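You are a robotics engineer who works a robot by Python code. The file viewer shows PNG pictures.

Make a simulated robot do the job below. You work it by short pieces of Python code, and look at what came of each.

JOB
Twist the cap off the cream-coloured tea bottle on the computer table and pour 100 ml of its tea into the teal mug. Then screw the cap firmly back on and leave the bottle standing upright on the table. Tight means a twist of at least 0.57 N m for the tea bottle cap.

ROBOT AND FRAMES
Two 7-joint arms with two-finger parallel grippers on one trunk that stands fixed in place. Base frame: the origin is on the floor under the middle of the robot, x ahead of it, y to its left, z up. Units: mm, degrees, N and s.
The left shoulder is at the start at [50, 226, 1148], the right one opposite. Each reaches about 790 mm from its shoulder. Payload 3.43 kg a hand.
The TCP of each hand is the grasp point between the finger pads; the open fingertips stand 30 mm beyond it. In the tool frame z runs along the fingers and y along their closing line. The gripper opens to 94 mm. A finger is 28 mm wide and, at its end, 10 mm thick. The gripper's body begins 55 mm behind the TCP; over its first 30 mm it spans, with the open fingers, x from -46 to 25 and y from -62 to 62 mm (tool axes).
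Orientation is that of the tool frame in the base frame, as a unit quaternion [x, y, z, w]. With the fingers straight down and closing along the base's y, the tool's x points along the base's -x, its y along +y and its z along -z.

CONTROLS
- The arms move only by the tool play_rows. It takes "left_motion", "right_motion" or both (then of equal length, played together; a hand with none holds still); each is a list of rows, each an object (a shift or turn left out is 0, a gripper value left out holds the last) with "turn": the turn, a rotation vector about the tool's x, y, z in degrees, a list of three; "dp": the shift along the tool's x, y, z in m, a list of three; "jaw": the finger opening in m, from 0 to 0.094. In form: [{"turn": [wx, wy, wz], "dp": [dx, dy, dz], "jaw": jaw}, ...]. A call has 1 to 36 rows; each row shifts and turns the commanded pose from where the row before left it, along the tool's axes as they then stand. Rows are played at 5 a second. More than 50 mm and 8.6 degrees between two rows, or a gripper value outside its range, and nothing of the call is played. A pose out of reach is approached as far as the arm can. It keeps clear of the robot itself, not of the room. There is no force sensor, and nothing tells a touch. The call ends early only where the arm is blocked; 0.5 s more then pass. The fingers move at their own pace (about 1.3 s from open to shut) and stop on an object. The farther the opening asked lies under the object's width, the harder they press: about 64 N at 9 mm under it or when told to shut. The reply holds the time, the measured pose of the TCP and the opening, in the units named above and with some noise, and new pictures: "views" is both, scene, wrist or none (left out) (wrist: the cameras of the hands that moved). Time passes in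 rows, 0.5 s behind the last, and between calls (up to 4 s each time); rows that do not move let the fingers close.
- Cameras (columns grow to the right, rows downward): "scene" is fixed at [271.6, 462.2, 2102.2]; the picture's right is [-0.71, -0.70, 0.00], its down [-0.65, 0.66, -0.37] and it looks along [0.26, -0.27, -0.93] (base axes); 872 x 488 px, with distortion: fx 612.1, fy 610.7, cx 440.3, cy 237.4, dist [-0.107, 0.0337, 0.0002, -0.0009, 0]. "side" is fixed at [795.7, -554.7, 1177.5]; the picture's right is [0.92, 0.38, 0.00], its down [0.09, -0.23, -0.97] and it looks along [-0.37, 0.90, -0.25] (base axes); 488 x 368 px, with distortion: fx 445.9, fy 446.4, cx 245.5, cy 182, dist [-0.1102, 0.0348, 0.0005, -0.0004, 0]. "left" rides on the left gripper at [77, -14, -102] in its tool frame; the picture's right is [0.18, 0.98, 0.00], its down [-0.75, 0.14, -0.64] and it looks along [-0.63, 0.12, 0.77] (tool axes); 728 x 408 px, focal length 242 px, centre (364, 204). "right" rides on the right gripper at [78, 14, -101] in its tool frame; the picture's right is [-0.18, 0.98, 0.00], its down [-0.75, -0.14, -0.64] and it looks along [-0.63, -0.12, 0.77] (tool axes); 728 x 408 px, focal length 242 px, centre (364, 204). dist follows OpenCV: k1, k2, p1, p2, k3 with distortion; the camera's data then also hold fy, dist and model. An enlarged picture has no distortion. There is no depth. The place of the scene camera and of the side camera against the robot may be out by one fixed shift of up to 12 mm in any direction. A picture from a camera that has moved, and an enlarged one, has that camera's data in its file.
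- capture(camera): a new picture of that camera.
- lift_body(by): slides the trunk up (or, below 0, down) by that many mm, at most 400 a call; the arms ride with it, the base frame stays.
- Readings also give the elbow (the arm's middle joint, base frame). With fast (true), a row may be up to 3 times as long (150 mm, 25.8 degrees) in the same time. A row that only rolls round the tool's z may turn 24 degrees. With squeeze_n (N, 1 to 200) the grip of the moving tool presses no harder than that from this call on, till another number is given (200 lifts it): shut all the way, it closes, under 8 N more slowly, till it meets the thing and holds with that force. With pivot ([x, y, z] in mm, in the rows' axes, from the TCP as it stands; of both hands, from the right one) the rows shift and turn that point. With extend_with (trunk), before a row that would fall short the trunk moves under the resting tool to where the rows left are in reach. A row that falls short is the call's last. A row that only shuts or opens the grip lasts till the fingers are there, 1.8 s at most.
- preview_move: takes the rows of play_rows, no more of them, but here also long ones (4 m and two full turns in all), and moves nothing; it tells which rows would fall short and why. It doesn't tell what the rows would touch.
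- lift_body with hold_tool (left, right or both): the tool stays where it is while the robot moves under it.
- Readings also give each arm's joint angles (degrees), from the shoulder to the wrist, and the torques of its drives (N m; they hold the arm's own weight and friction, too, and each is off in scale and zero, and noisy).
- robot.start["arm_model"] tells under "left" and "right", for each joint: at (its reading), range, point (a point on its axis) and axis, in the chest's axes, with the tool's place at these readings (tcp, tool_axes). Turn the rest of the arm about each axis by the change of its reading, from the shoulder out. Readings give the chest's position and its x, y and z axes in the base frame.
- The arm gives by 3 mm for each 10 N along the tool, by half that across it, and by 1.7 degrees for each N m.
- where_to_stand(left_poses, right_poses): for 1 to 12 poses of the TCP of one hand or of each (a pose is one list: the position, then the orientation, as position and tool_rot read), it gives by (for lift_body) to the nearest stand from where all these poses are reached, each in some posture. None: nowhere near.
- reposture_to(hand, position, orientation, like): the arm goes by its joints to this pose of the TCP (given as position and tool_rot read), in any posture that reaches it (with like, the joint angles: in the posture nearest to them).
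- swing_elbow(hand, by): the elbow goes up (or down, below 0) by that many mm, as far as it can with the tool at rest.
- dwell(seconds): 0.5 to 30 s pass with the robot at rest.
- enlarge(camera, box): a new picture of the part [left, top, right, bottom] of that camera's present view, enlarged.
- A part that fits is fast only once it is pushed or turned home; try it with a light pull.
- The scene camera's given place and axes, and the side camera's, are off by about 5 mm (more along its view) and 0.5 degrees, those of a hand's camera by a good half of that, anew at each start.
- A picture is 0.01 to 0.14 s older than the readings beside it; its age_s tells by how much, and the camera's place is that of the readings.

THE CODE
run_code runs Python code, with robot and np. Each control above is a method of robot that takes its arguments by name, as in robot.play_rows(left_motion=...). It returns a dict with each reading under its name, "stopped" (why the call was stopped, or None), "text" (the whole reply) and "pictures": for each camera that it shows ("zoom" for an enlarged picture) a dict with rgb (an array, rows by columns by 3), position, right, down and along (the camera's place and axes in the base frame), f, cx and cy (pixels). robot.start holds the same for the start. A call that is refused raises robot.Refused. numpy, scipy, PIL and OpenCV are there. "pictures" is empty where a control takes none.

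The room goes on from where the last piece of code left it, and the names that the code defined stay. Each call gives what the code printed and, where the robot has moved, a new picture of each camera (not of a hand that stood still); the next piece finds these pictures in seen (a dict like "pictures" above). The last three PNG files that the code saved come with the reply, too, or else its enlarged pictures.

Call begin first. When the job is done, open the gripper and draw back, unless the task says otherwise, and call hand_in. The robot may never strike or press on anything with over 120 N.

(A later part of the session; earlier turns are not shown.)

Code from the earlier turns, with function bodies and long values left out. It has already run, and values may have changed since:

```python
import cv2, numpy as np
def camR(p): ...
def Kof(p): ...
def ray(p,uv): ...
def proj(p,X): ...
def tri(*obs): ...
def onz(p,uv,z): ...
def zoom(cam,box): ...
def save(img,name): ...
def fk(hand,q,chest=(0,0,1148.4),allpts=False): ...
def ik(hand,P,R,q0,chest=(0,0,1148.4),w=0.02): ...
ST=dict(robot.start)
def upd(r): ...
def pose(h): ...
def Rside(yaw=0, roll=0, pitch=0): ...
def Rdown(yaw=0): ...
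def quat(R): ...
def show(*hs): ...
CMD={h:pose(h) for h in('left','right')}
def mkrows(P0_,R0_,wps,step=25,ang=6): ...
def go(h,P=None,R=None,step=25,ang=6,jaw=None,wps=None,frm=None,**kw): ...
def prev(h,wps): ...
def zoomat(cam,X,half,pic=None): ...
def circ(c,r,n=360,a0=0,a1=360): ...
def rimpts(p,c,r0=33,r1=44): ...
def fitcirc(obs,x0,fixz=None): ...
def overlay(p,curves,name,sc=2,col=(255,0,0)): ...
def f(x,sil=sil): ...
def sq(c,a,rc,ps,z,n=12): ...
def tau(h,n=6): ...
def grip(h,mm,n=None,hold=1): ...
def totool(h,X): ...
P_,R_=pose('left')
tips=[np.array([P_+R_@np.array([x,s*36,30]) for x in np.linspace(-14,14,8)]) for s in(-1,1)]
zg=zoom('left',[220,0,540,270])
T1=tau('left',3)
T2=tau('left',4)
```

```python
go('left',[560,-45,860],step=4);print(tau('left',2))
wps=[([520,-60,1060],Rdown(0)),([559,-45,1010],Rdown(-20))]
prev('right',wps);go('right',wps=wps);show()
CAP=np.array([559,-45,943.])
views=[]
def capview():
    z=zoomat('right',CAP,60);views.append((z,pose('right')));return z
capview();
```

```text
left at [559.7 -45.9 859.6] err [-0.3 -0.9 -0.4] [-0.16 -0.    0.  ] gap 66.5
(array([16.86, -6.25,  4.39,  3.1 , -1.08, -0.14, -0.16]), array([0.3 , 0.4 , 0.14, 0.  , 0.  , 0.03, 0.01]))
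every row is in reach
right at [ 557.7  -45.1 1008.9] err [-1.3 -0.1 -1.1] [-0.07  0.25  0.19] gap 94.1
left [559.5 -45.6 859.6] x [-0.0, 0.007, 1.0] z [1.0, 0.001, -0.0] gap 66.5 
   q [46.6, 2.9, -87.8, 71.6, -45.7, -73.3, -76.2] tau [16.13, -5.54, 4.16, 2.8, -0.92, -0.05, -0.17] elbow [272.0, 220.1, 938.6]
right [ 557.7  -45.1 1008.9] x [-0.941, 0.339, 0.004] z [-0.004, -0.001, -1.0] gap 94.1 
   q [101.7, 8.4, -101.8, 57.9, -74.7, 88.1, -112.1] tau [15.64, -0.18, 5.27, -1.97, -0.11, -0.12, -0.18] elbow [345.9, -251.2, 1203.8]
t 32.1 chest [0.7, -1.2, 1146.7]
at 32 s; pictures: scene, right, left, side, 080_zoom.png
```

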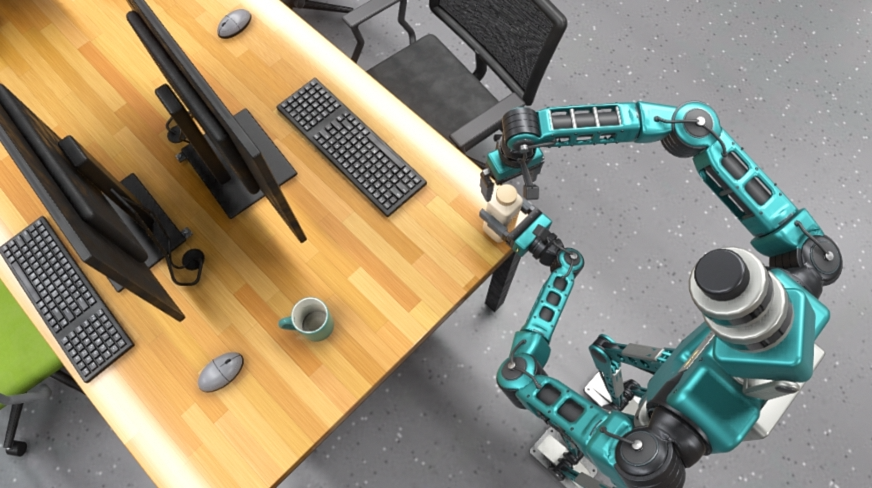

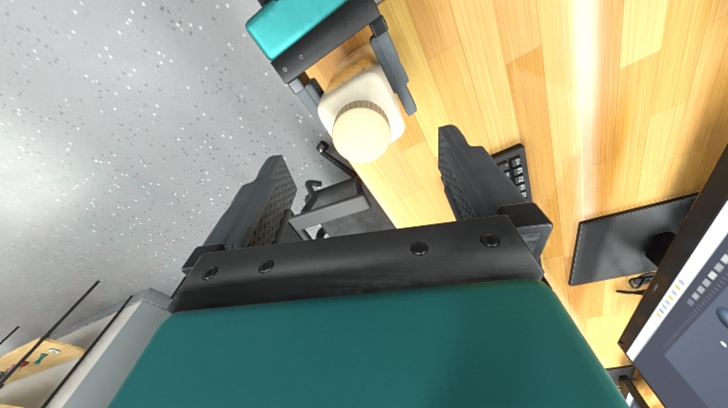

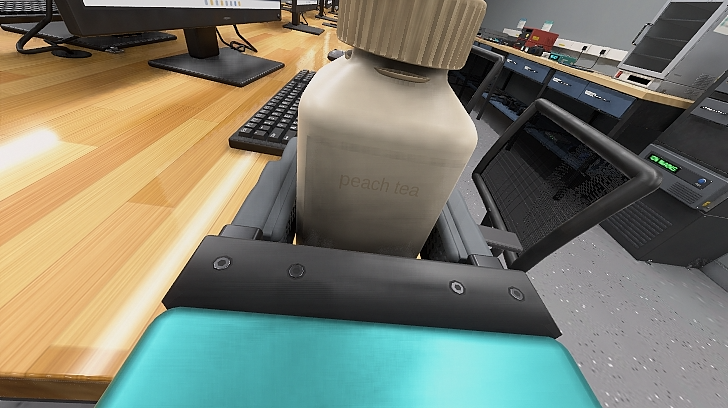

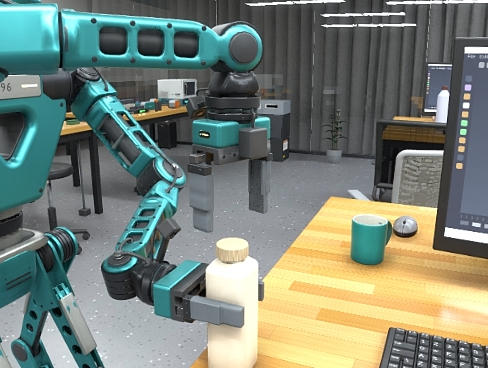

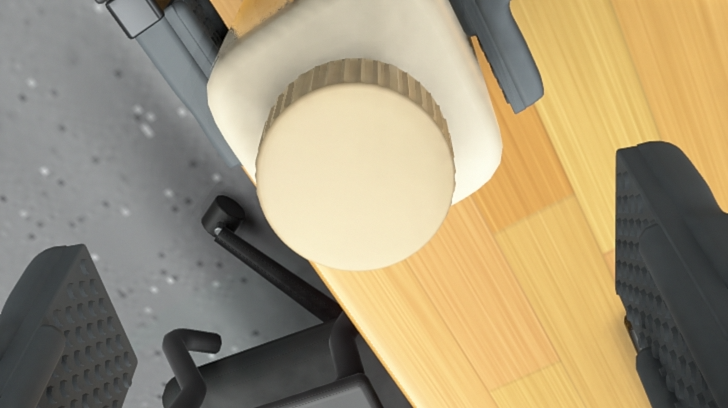

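```python
for y in(-110,-200,-290):
    go('right',R=Rdown(y),ang=15);upd(robot.dwell(seconds=0.5));capview();print(ST['right_joint angles'],ST['right_joint torques'])
```

```text
right at [ 558.6  -45.4 1009.9] err [-0.4 -0.4 -0.1] [-0.03 -0.16  0.05] gap 94.1
[105.1, 7.6, -108.5, 58.1, -68.6, 84.5, -22.9] [16.0, 0.44, 5.44, -2.64, -0.04, -0.03, -0.24]
right at [ 559.4  -45.3 1009.1] err [ 0.4 -0.3 -0.9] [ 0.11 -0.02 -0.15] gap 94.1
[109.0, 5.9, -117.0, 57.9, -60.3, 80.4, 64.9] [15.72, 1.18, 4.87, -3.12, -0.04, -0.02, -0.21]
right at [ 558.1  -46.1 1010.6] err [-0.9 -1.1  0.6] [-0.03 -0.16 -0.11] gap 94.1
[114.3, 3.0, -128.2, 58.7, -49.2, 75.1, 151.5] [15.2, 1.92, 4.25, -3.98, -0.11, -0.04, -0.23]
at 39 s; pictures: scene, right, side, 085_zoom.png, 089_zoom.png, 093_zoom.png
```

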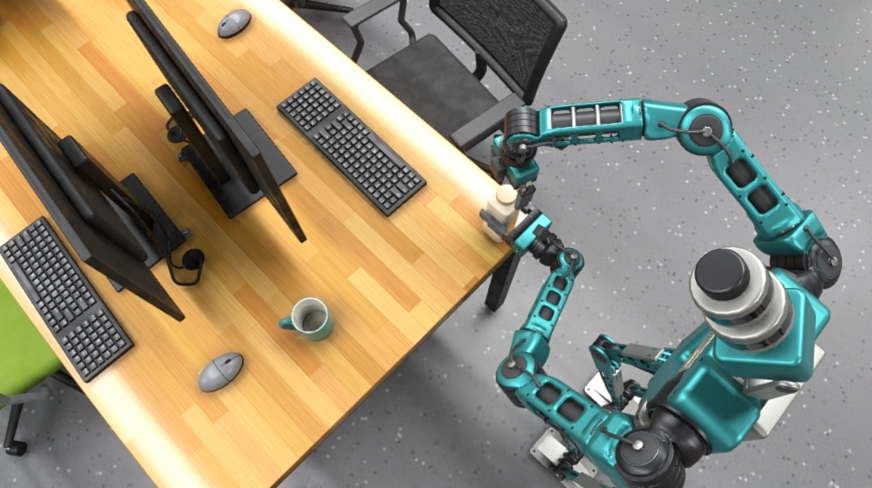

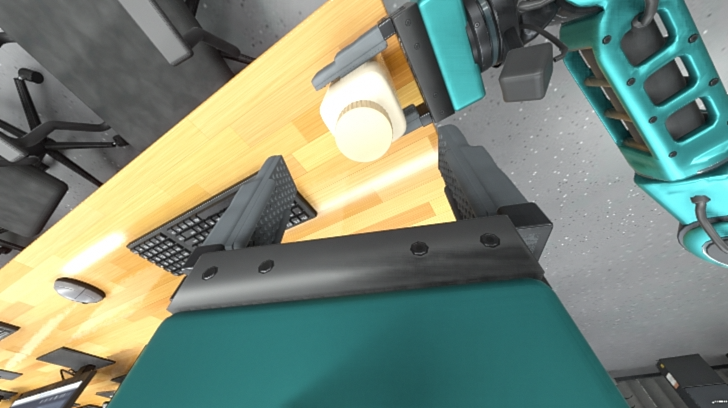

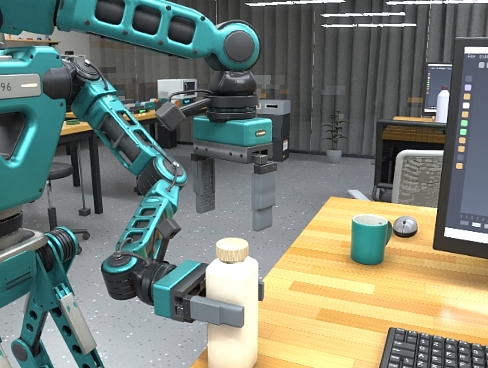

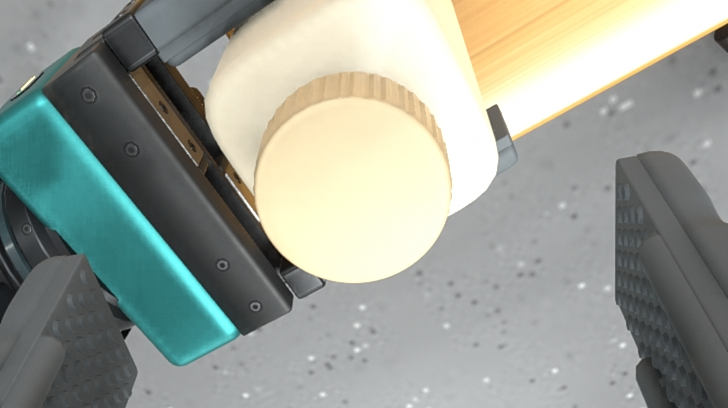

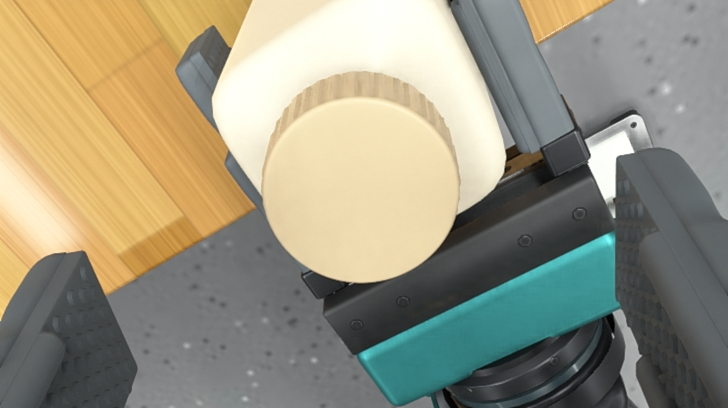

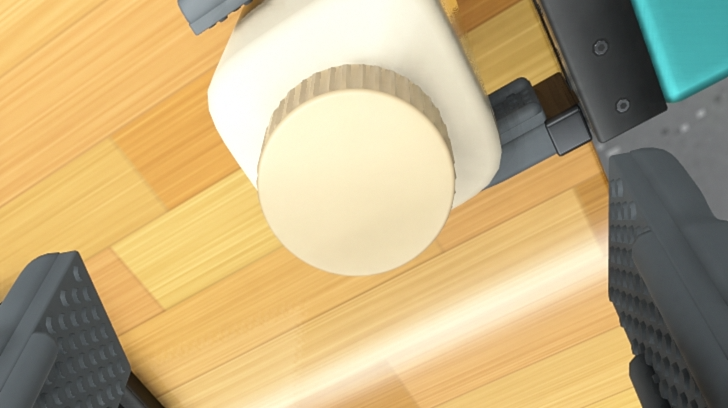

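```python
cp=[[(256,177),(455,177),(355,82),(360,270)],[(254,192),(451,190),(353,96),(356,283)],[(262,191),(459,191),(361,96),(364,283)],[(258,183),(455,183),(356,88),(360,275)]]
obs=[(v[0],c) for v,c in zip(views,cp)]
x,e=fitcirc(obs,[559,-45,943,21.5]);print(x,e)
for o,v in zip(obs,views):
    c,_=fitcirc([o],x,x[2]);p,R=v[1];print(c, R.T@(c[:3]-p))
zs3=zoom('side',[170,190,300,290]);zl3=zoom('left',[300,0,520,124])
P_,R_=pose('right')
overlay(zl3,[circ([x[0],x[1],z],x[3],60) for z in(926,)],'o1.png')
CAP=x[:3].copy();RC=x[3]
```

```text
[557.46 -45.03 936.61  22.13] 1.230071858801175
[556.66 -46.   936.61  21.96] [ 0.41 -1.01 72.3 ]
[556.38 -44.54 936.61  22.1 ] [-0.02 -2.68 73.29]
[558.27 -43.84 936.61  22.05] [-1.54 -0.84 72.4 ]
[559.94 -46.28 936.61  22.09] [-0.57 -1.42 74.2 ]
at 39 s; pictures: o1.png
```

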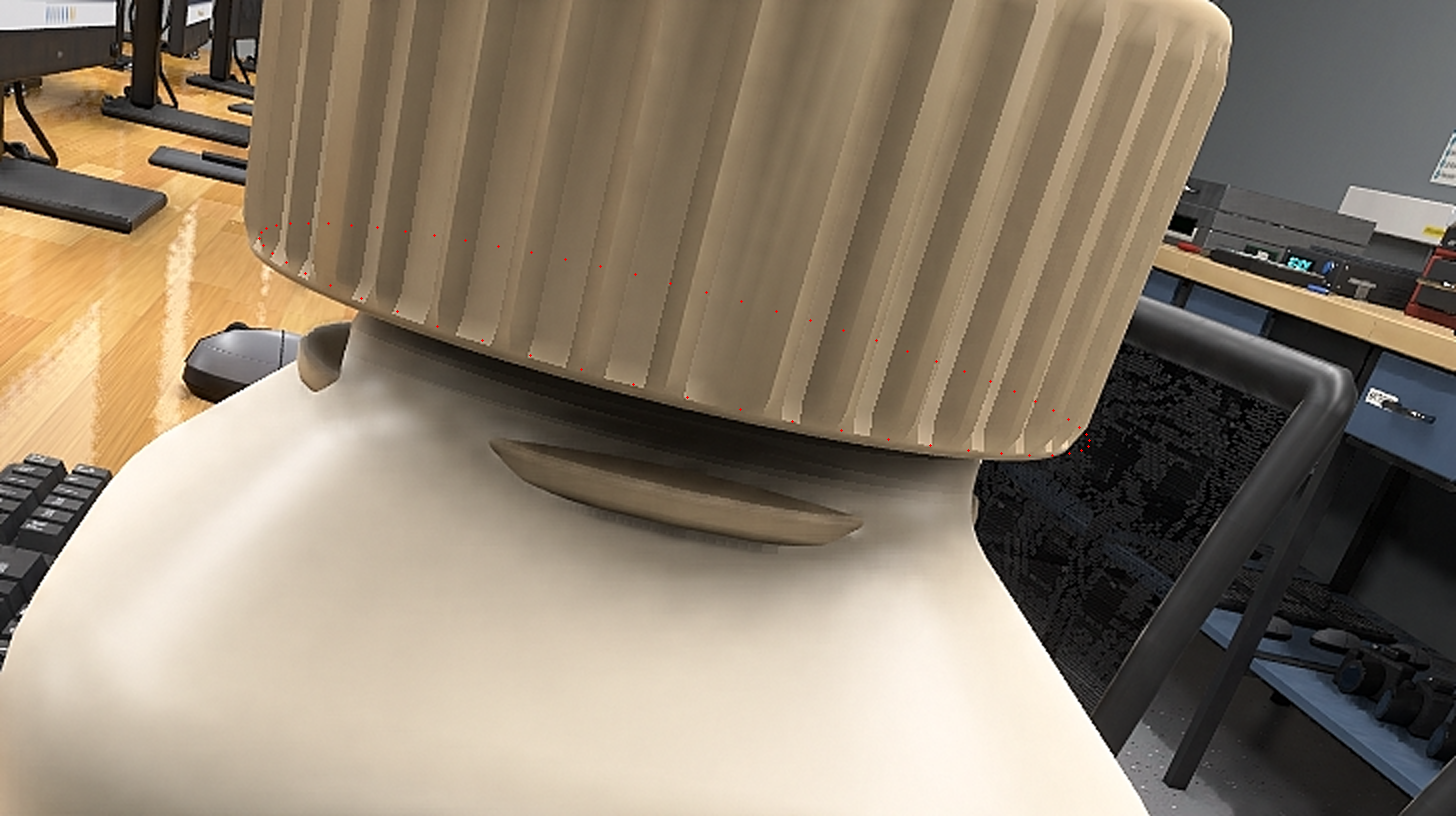

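```python
go('right',[557.8,-45.2,1000],Rdown(-298),jaw=60)
go('right',[557.8,-45.2,962],step=8);show('right')
zs4=zoom('side',[180,205,290,290]);zl4=zoom('left',[270,0,560,163]);zr4=zoom('right',[260,110,470,228])
```

```text
right at [ 556.9  -45.6 1000.6] err [-0.9 -0.4  0.6] [ 0.06 -0.1   0.1 ] gap 60.2
right at [556.7 -46.6 959.4] err [-1.1 -1.4 -2.6] [ 0.06 -0.1   0.1 ] gap 60.2
right [556.7 -46.6 959.4] x [-0.468, -0.884, -0.002] z [0.002, 0.001, -1.0] gap 60.2 
   q [110.2, 2.5, -131.0, 59.8, -50.0, 69.5, 160.2] tau [15.95, 0.11, 4.34, -4.08, -0.08, 0.04, -0.23] elbow [341.2, -224.8, 1240.3]
t 40.8 chest [-0.4, -0.3, 1147.0]
at 41 s; pictures: scene, right, side, 099_zoom.png, 100_zoom.png, 101_zoom.png
```

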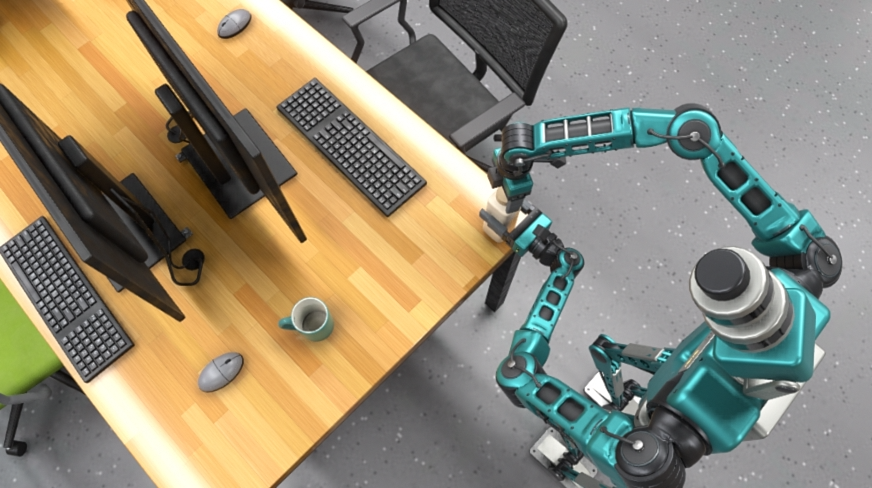

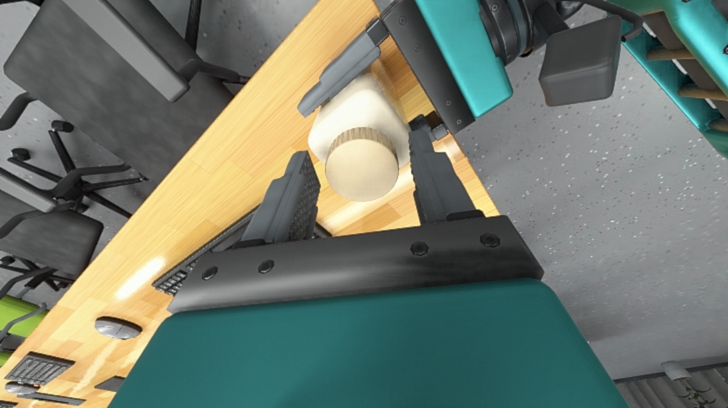

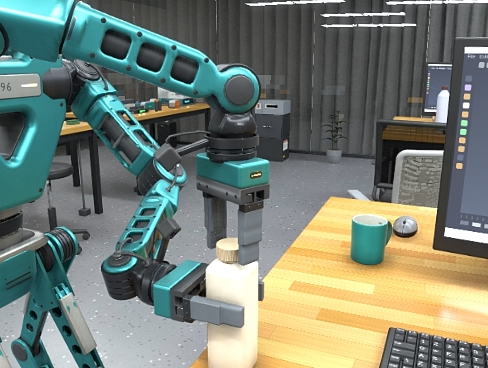

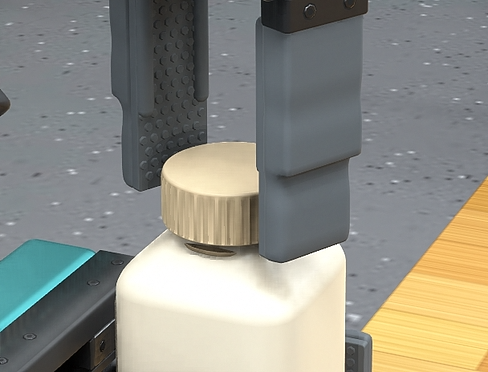

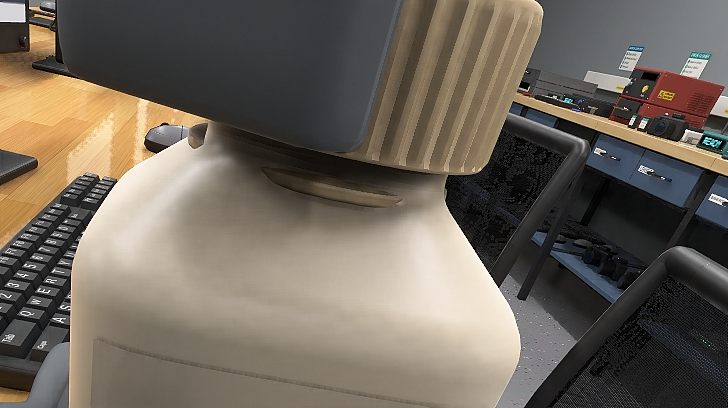

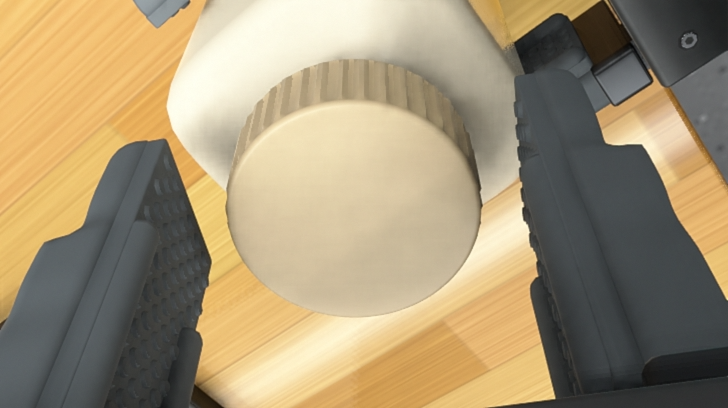

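```python
upd(robot.dwell(seconds=0.5));show()
def onplane(p,uv,X0,n):
    o,v=ray(p,uv);n=np.array(n,float);return o+v*((np.array(X0)-o)@n)/(v@n)
P_,R_=pose('right')
for uv in[(345,152),(200,116),(100,86)]: print('finger',onplane(zl4,uv,P_+R_[:,1]*39,R_[:,1]))
def oncyl(p,uv,c,r,far=False):
    o,v=ray(p,uv);d=o[:2]-np.array(c[:2]);a=v[:2]@v[:2];b=d@v[:2];cc=d@d-r*r;D=max(b*b-a*cc,0)
    return o+v*(-b+(1 if far else -1)*D**.5)/a
for uv in[(380,167),(420,173),(460,176)]: print('cap low',oncyl(zl4,uv,CAP,21.3))
for uv in[(200,243),(230,247)]: print('side cap low',oncyl(zs4,uv,CAP+[4,5,0],21.5))
for uv in[(200,195),(230,199)]: print('side cap top',oncyl(zs4,uv,CAP+[4,5,0],21.5))
print('side finger', onplane(zs4,(310,254),P_+[4,5,0]-R_[:,1]*39,R_[:,1]), onplane(zs4,(150,188),P_+[4,5,0]+R_[:,1]*30,R_[:,1]))
x,e=fitcirc([(zr4,[(227,205),(482,205),(355,99),(356,317)])],[557,-45,938,22],fixz=938);print(x,R_.T@(x[:3]-P_))
```

```text
left [559.6 -45.6 859.6] x [-0.0, 0.006, 1.0] z [1.0, 0.0, -0.0] gap 66.5 
   q [47.4, 2.9, -89.1, 71.5, -44.7, -73.9, -75.4] tau [16.16, -5.71, 4.16, 2.95, -0.98, -0.18, -0.15] elbow [273.4, 218.7, 941.7]
right [556.5 -46.3 959.7] x [-0.465, -0.885, -0.001] z [-0.001, 0.002, -1.0] gap 60.2 
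   q [110.2, 2.4, -130.9, 59.8, -50.0, 69.5, 160.2] tau [16.04, 0.86, 4.19, -4.13, -0.06, -0.02, -0.2] elbow [338.9, -221.7, 1239.5]
t 41.3 chest [-0.4, -0.3, 1147.0]
finger [515.62 -40.13 928.71]
finger [522.07 -27.86 928.1 ]
finger [527.15 -18.21 928.02]
cap low [536.41 -48.32 925.27]
cap low [537.89 -53.46 925.36]
cap low [541.94 -59.62 925.42]
side cap low [561.73 -61.53 930.1 ]
side cap low [570.79 -59.4  929.46]
side cap top [561.93 -61.52 945.84]
side cap top [570.9  -59.34 945.15]
side finger [596.14 -57.22 930.7 ] [530.73 -33.35 932.14]
[558.26 -46.67 938.    22.12] [-0.47 -1.77 21.7 ]
at 41 s; pictures: scene, side
```

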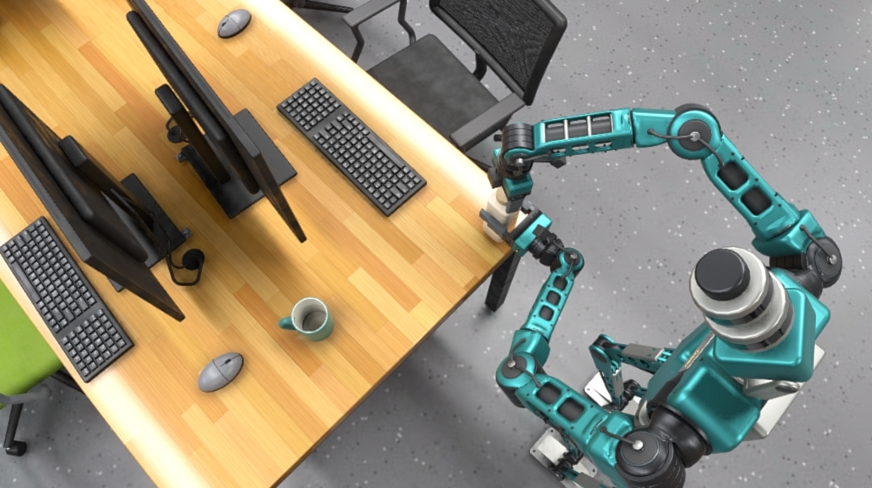

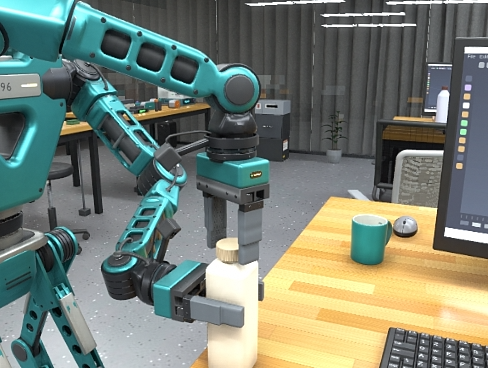

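```python
go('right',[558.5,-44.6,960.5]);grip('right',0,n=60,hold=2);show()
def yawof(R): 
    x=R[:,0];return np.degrees(np.arctan2(-x[1],-x[0]))
def lyaw(): 
    z=pose('left')[1][:,2];return np.degrees(np.arctan2(z[1],z[0]))
YAW=-298
def twist(to,dz=0,ang=5):
    global YAW
    P,R=CMD['right'];n=max(1,int(np.ceil(abs(to-YAW)/90)))
    wps=[(P+np.array([0,0,dz*(i+1)/n]),Rdown(YAW+(to-YAW)*(i+1)/n)) for i in range(n)]
    rows,Pe,Re=mkrows(P,R,wps,25,ang)
    for i in range(0,len(rows),36):
        r=upd(robot.play_rows(right_motion=rows[i:i+36]))
        if r['stopped'] or 'short' in r['text']: print(r['text'])
    CMD['right']=(Pe,Re);YAW=to
    p,Rm=pose('right')
    print('yaw',to,'lag %.1f'%((yawof(Rm)-to+180)%360-180),'p',p,'cz %.1f'%Pe[2],'q7',ST['right_joint angles'][6],'tau',ST['right_joint torques'],'gap',ST['right_finger_gap'],'| L yaw %.1f'%lyaw(),ST['left_position'],ST['left_joint torques'][4:],ST['left_finger_gap'])
for y in(-295,-292,-289,-285,-280): twist(y,ang=3)
zl5=zoom('left',[270,0,560,163]);zr5=zoom('right',[260,110,470,228])
```

```text
right at [557.2 -45.9 959.4] err [-1.3 -1.3 -1.1] [0.1  0.06 0.26] gap 60.2
right gap 41.8 [556.9, -45.7, 959.3]
left [559.6 -45.6 859.6] x [0.0, 0.004, 1.0] z [1.0, -0.001, 0.0] gap 66.5 
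   q [47.4, 2.9, -89.1, 71.5, -44.7, -73.8, -75.4] tau [16.27, -5.77, 4.2, 2.95, -0.99, -0.2, -0.15] elbow [273.4, 218.7, 941.7]
right [556.9 -45.7 959.3] x [-0.467, -0.884, -0.001] z [-0.001, 0.002, -1.0] gap 41.8 
   q [110.1, 2.4, -131.0, 59.9, -50.0, 69.4, 160.2] tau [15.67, 1.34, 4.27, -4.05, -0.12, -0.09, -0.21] elbow [338.7, -220.1, 1243.4]
t 43.1 chest [-0.4, -0.3, 1147.0]
yaw -295 lag -1.4 p [557.1 -45.7 959.3] cz 960.5 q7 158.8 tau [15.26, 0.53, 4.43, -4.18, -0.49, 0.07, -0.93] gap 41.8 | L yaw 1.1 [559.7, -45.4, 859.6] [-1.05, -0.03, -0.18] 66.5
yaw -292 lag -1.9 p [557.4 -45.5 959.4] cz 960.5 q7 156.3 tau [15.54, 1.1, 4.18, -4.07, -0.84, -0.04, -1.22] gap 41.8 | L yaw 1.9 [560.9, -44.9, 859.8] [-1.09, 0.47, -0.13] 66.5
yaw -289 lag -1.6 p [557.7 -45.3 959. ] cz 960.5 q7 153.4 tau [16.79, 0.88, 4.97, -4.37, -0.55, -0.03, -1.28] gap 41.8 | L yaw 1.9 [560.9, -44.9, 859.8] [-1.09, 0.66, -0.17] 66.5
yaw -285 lag -1.8 p [558.  -45.6 959.1] cz 960.5 q7 149.8 tau [16.93, 1.01, 5.07, -4.16, -0.73, -0.13, -1.18] gap 41.8 | L yaw 1.7 [561.0, -45.0, 859.8] [-1.13, 0.63, -0.1] 66.5
yaw -280 lag -1.1 p [557.6 -45.4 959.2] cz 960.5 q7 144.5 tau [17.06, -0.48, 5.6, -3.77, -0.03, -0.25, -0.79] gap 41.8 | L yaw 1.1 [560.9, -45.0, 859.8] [-1.1, 0.54, -0.16] 66.5
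at 47 s; pictures: scene, right, left, side, 112_zoom.png, 113_zoom.png
```

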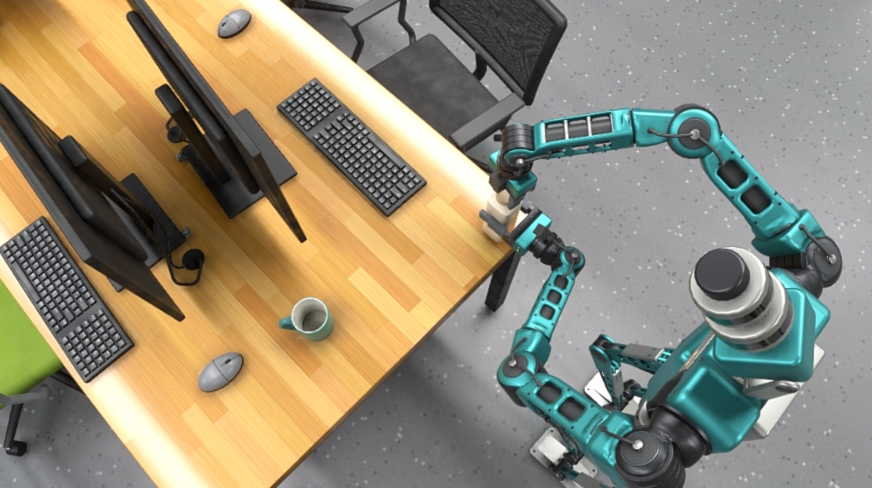

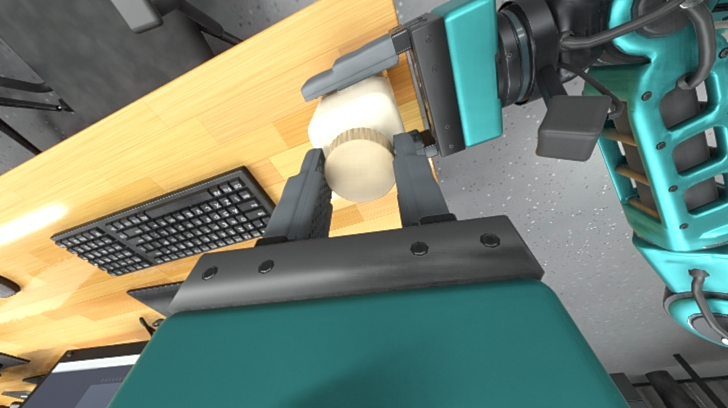

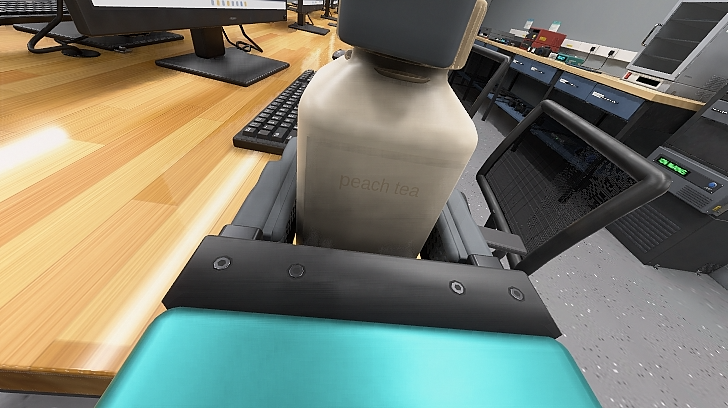

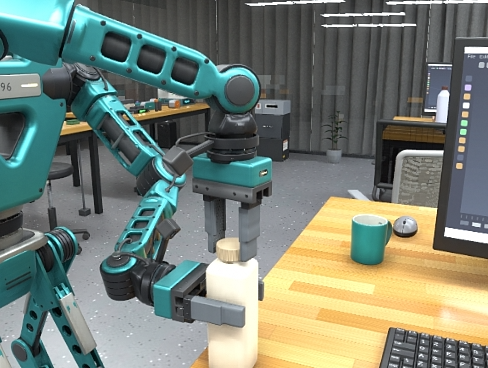

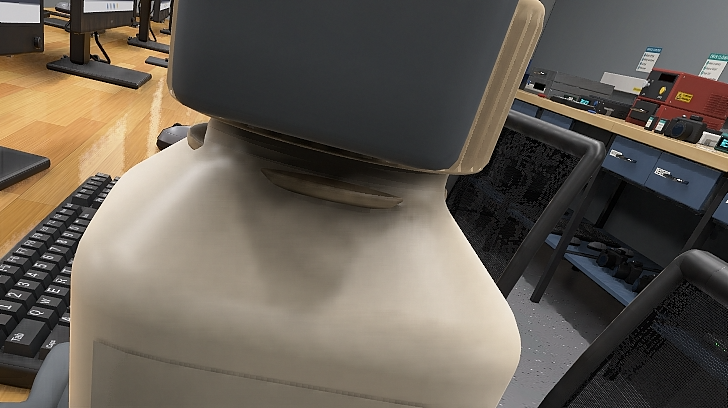

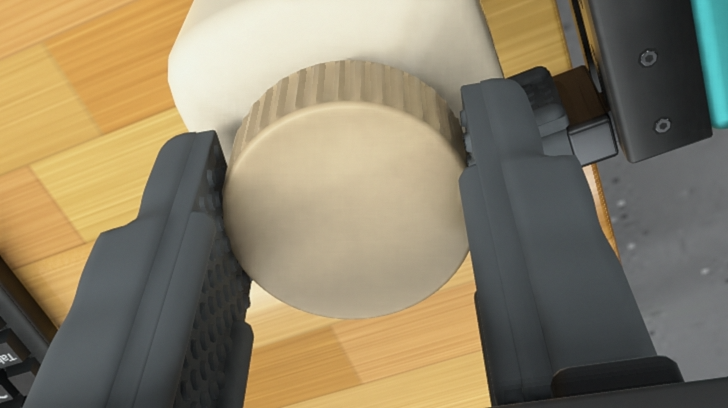

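```python
for y in(-270,-255,-230,-200,-180):
    twist(y,dz=(y-YAW)*3/360,ang=6)
zl6=zoom('left',[270,0,560,163]);zr6=zoom('right',[260,110,470,228])
for uv in[(380,167)]: print('cap low',oncyl(zl6,uv,CAP,21.3))
```

```text
yaw -270 lag 0.2 p [556.9 -45.8 958.9] cz 960.6 q7 133.8 tau [17.68, -0.25, 6.7, -4.18, 0.38, -0.19, -0.32] gap 41.8 | L yaw 0.2 [559.2, -45.9, 858.6] [-0.9, 0.35, -0.23] 66.5
yaw -255 lag 0.3 p [557.  -45.4 959.1] cz 960.7 q7 119.5 tau [17.86, -0.14, 6.74, -3.77, 0.29, -0.3, -0.26] gap 41.8 | L yaw 0.1 [559.3, -45.6, 858.6] [-0.82, 0.25, -0.28] 66.5
yaw -230 lag 0.2 p [557.3 -45.4 959.3] cz 960.9 q7 95.5 tau [16.87, -0.4, 6.86, -3.21, 0.27, -0.23, -0.27] gap 41.8 | L yaw 0.1 [559.4, -45.5, 858.6] [-1.06, 0.31, -0.27] 66.5
yaw -200 lag 0.2 p [557.4 -44.7 961.9] cz 961.2 q7 66.0 tau [17.41, -1.02, 7.06, -2.85, 0.52, -0.32, -0.28] gap 41.8 | L yaw 0.2 [559.7, -45.6, 858.5] [-1.14, 0.24, -0.26] 66.5
yaw -180 lag -0.1 p [559.1 -43.7 961.1] cz 961.3 q7 47.0 tau [17.43, -0.62, 6.74, -2.28, 0.39, -0.37, -0.19] gap 41.8 | L yaw 0.2 [560.5, -44.9, 860.4] [-1.12, 0.29, -0.27] 66.5
cap low [536.38 -48.14 926.65]
at 52 s; pictures: scene, right, left, side, 120_zoom.png, 121_zoom.png
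```

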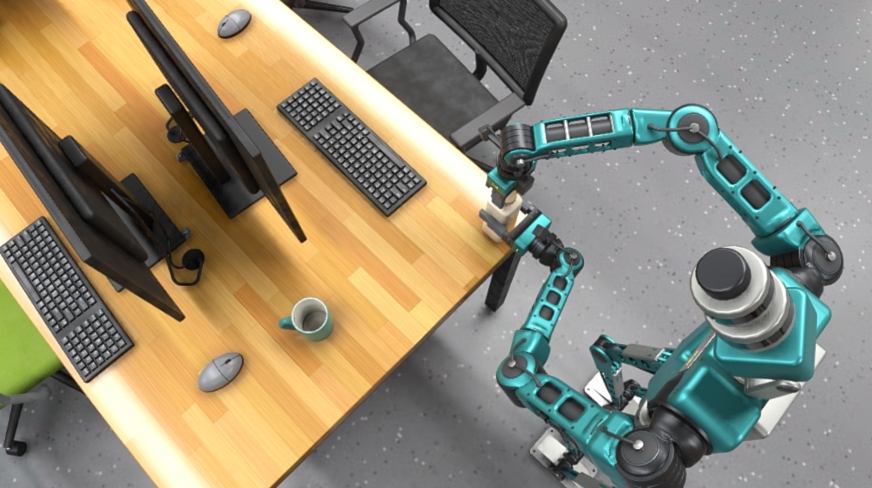

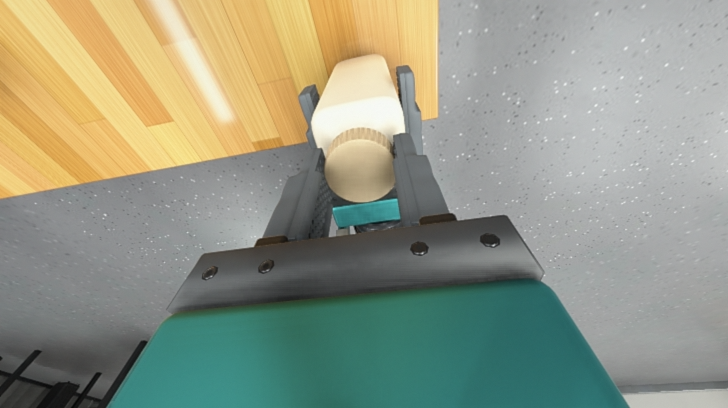

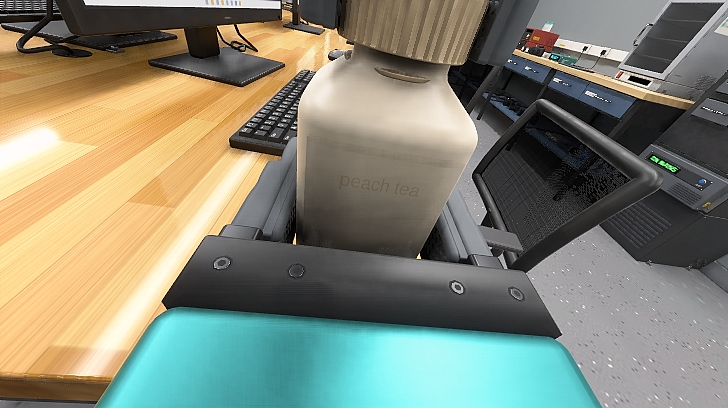

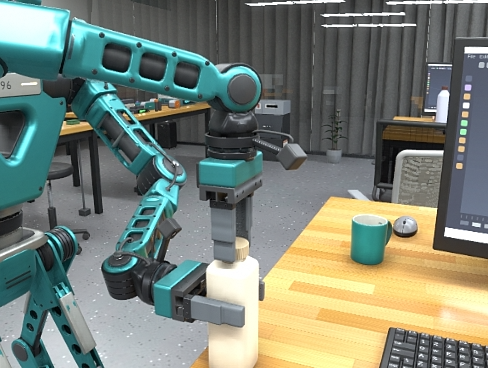

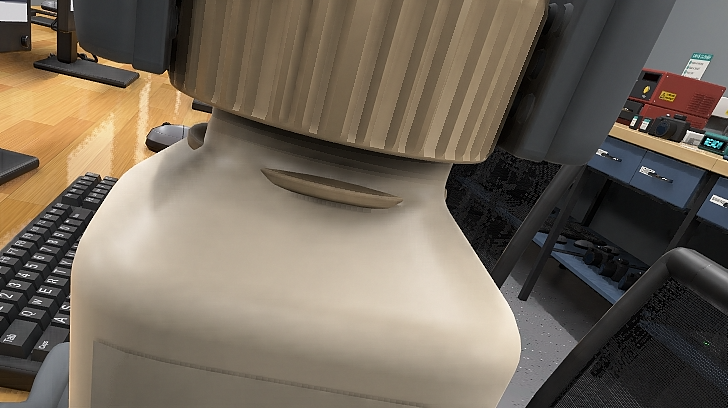

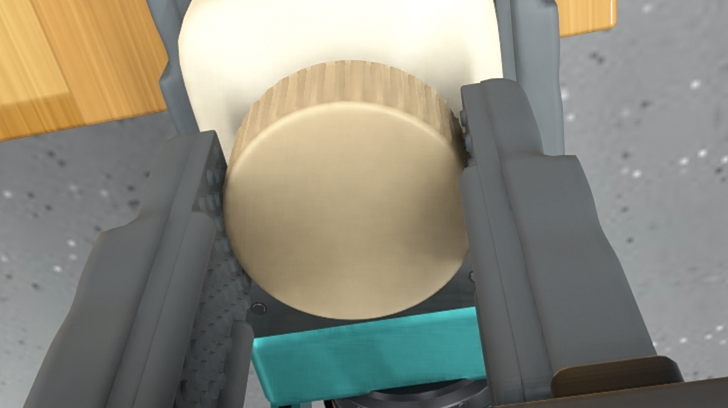

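```python
for y in(-135,-90,-45,0):
    twist(y,dz=(y-YAW)*3.8/360,ang=7)
zl7=zoom('left',[270,0,560,163]);zr7=zoom('right',[260,110,470,228]);zs7=zoom('side',[180,205,290,290])
```

```text
yaw -135 lag 0.0 p [557.2 -43.5 961. ] cz 961.8 q7 3.0 tau [16.85, -0.41, 6.79, -2.01, 0.27, -0.25, -0.25] gap 41.8 | L yaw 0.2 [560.0, -45.2, 860.4] [-1.09, 0.14, -0.22] 66.5
yaw -90 lag 0.0 p [557.7 -43.1 961.4] cz 962.3 q7 -41.5 tau [17.23, -0.3, 6.98, -1.68, 0.15, -0.41, -0.26] gap 41.8 | L yaw 0.2 [560.4, -44.8, 860.3] [-1.26, 0.15, -0.22] 66.5
yaw -45 lag -0.0 p [556.5 -45.  961.7] cz 962.8 q7 -85.5 tau [16.93, -1.09, 7.25, -1.52, 0.32, -0.23, -0.27] gap 41.8 | L yaw 0.0 [560.0, -45.1, 860.4] [-1.14, 0.11, -0.24] 66.5
yaw 0 lag 0.1 p [557.6 -45.2 963.1] cz 963.2 q7 -130.9 tau [15.59, 0.2, 5.43, -1.6, -0.08, -0.27, -0.17] gap 41.8 | L yaw -0.1 [560.4, -45.3, 860.3] [-1.11, -0.15, -0.21] 66.5
at 60 s; pictures: scene, right, left, side, 127_zoom.png, 128_zoom.png, 129_zoom.png
```

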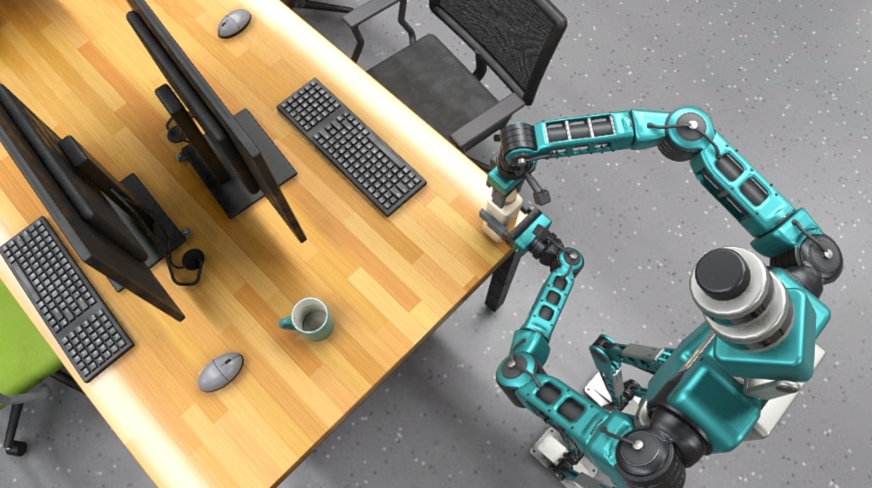

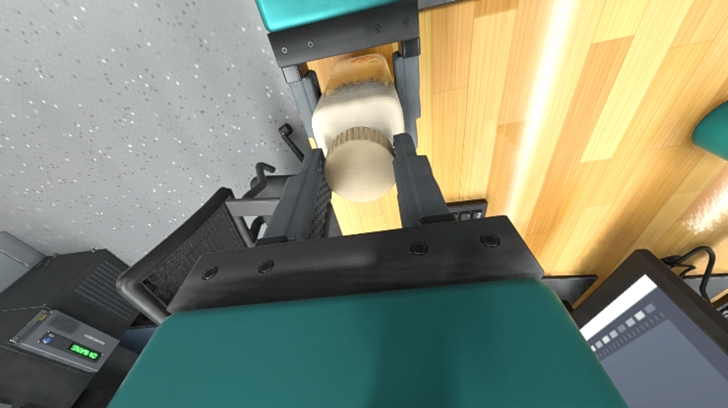

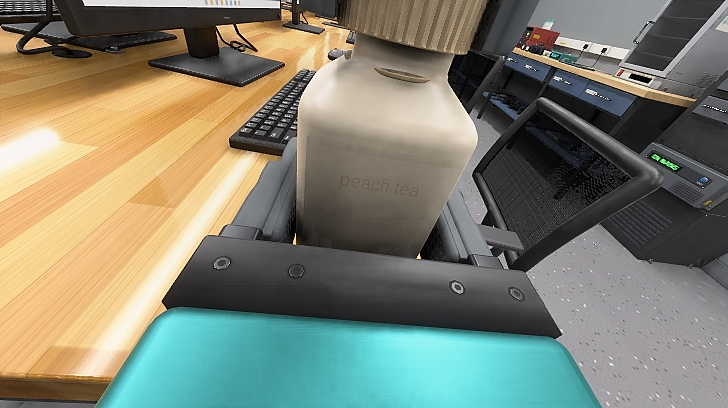

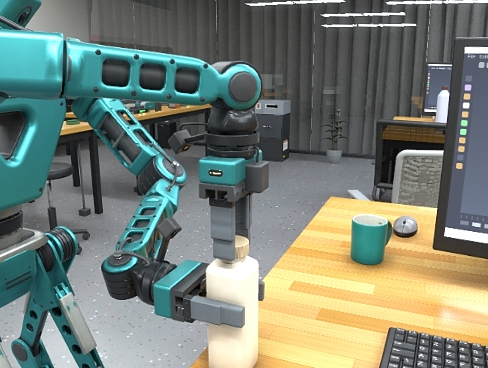

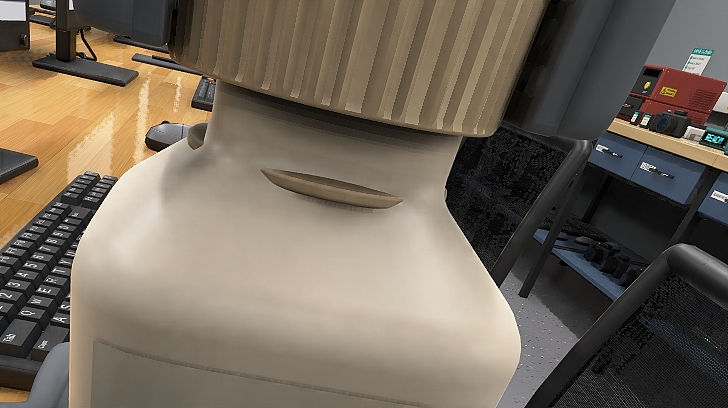

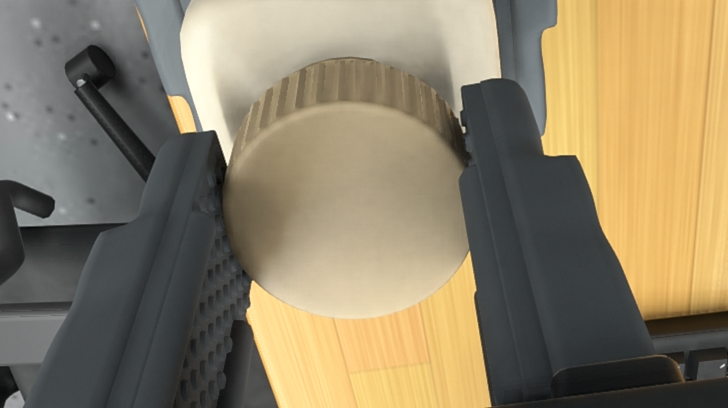

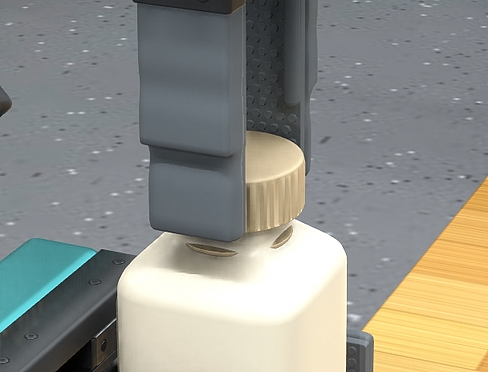

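```python
twist(25,dz=0.4,ang=6)
zl8=zoom('left',[270,0,560,163])
OFF=(CMD['right'][0].copy(),CMD['right'][1].copy(),pose('right'),pose('left'),CMD['left'])
twist(25,dz=3);upd(robot.dwell(seconds=0.5));show()
zl9=zoom('left',[270,0,560,163])
```

```text
yaw 25 lag -0.2 p [557.6 -45.5 963.4] cz 963.6 q7 -155.6 tau [15.55, 0.23, 5.82, -1.88, -0.12, -0.04, -0.19] gap 41.8 | L yaw 0.1 [560.4, -45.4, 860.3] [-1.12, -0.17, -0.2] 66.5
yaw 25 lag -0.2 p [557.2 -44.3 966.7] cz 966.6 q7 -155.5 tau [16.05, -0.38, 5.84, -1.9, 0.03, 0.04, -0.26] gap 41.8 | L yaw 0.1 [559.4, -45.1, 859.8] [-1.03, -0.18, -0.16] 66.5
left [559.4 -45.  859.8] x [0.003, 0.003, 1.0] z [1.0, -0.0, -0.003] gap 66.5 
   q [47.3, 2.8, -89.1, 71.3, -44.7, -73.8, -75.6] tau [16.32, -5.34, 4.11, 3.06, -1.06, -0.19, -0.15] elbow [274.4, 223.9, 943.3]
right [557.1 -44.1 966.8] x [-0.908, -0.42, -0.001] z [0.003, -0.003, -1.0] gap 41.8 
   q [97.2, 8.9, -102.1, 59.5, -78.4, 84.3, -155.5] tau [16.11, -0.28, 5.84, -1.71, -0.09, -0.03, -0.19] elbow [348.4, -257.4, 1179.8]
t 62.1 chest [0.3, -0.6, 1148.7]
at 62 s; pictures: scene, right, left, side, 132_zoom.png, 135_zoom.png
```

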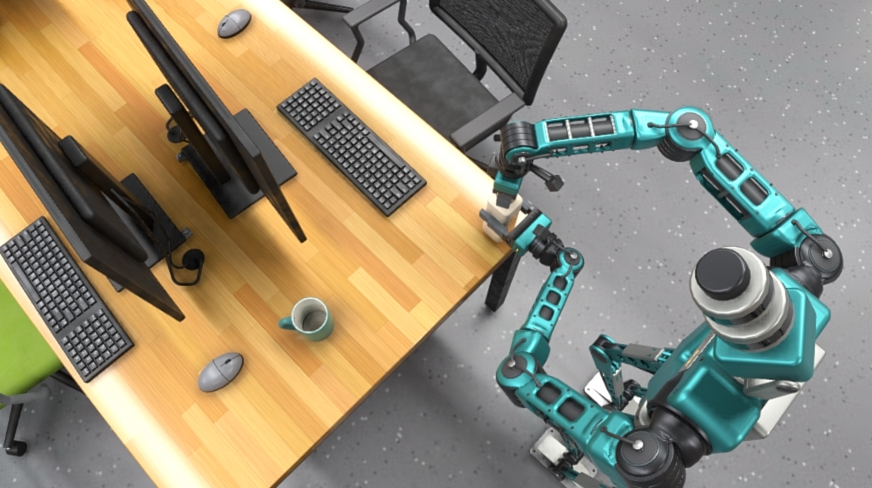

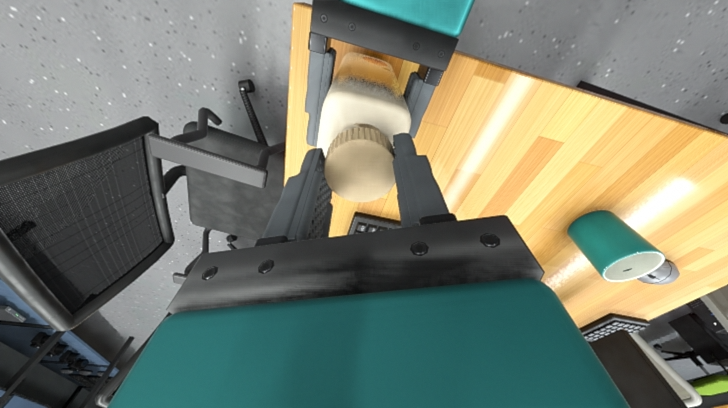

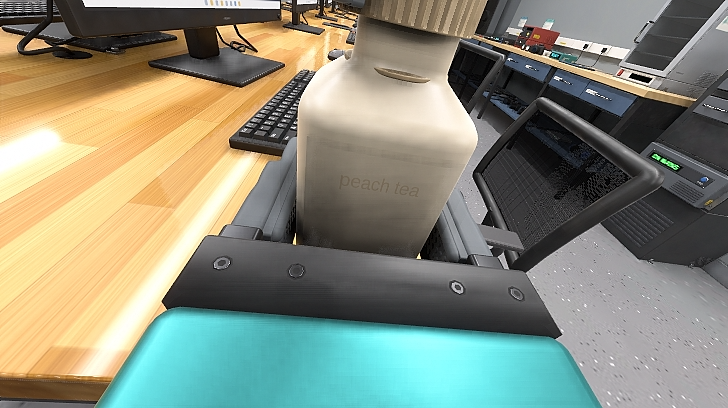

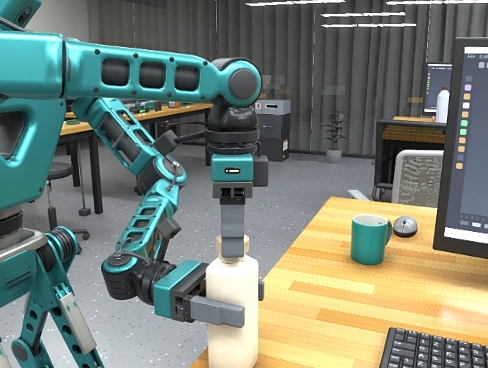

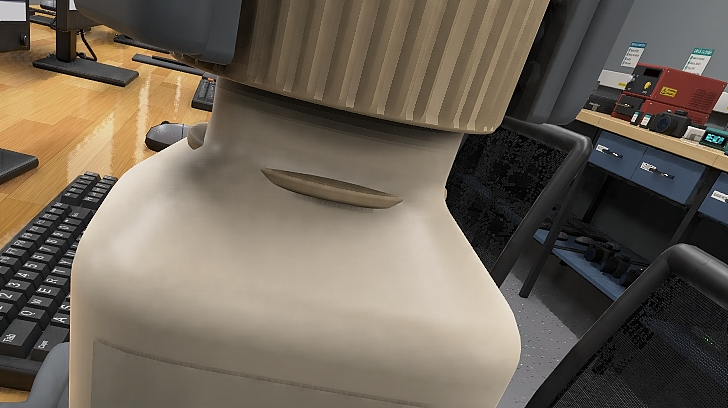

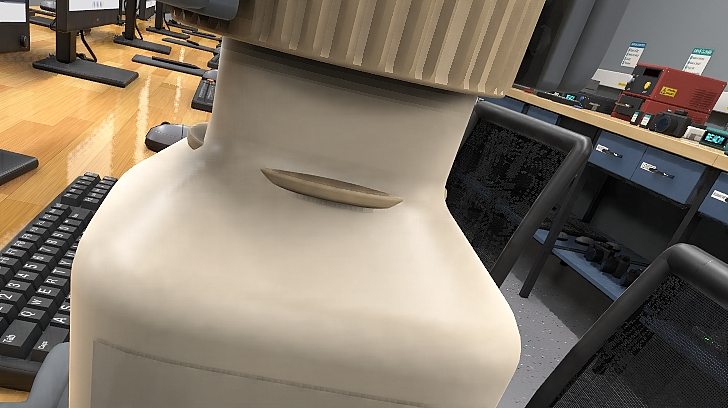

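```python
go('right',[558.5,-44.6,980],step=4)
ref_l=zoom('left',[270,0,560,163]);ref_r=zoom('right',[260,90,470,208]);ref_s=zoom('side',[180,195,290,280]);ref_pose=(pose('right'),pose('left'))
go('right',[558.5,-44.6,1020],step=10)
ref_r2=zoom('right',[260,70,470,208]);ref_s2=zoom('side',[180,195,290,280]);ref_l2=zoom('left',[270,0,560,163]);ref_pose2=(pose('right'),pose('left'))
```

```text
right at [557.7 -44.5 980.8] err [-0.8  0.1  0.8] [-0.2  -0.16 -0.18] gap 41.8
right at [ 557.8  -44.  1021.8] err [-0.7  0.6  1.8] [0.   0.   0.18] gap 41.8
at 65 s; pictures: scene, right, side, 142_zoom.png, 143_zoom.png, 144_zoom.png
```

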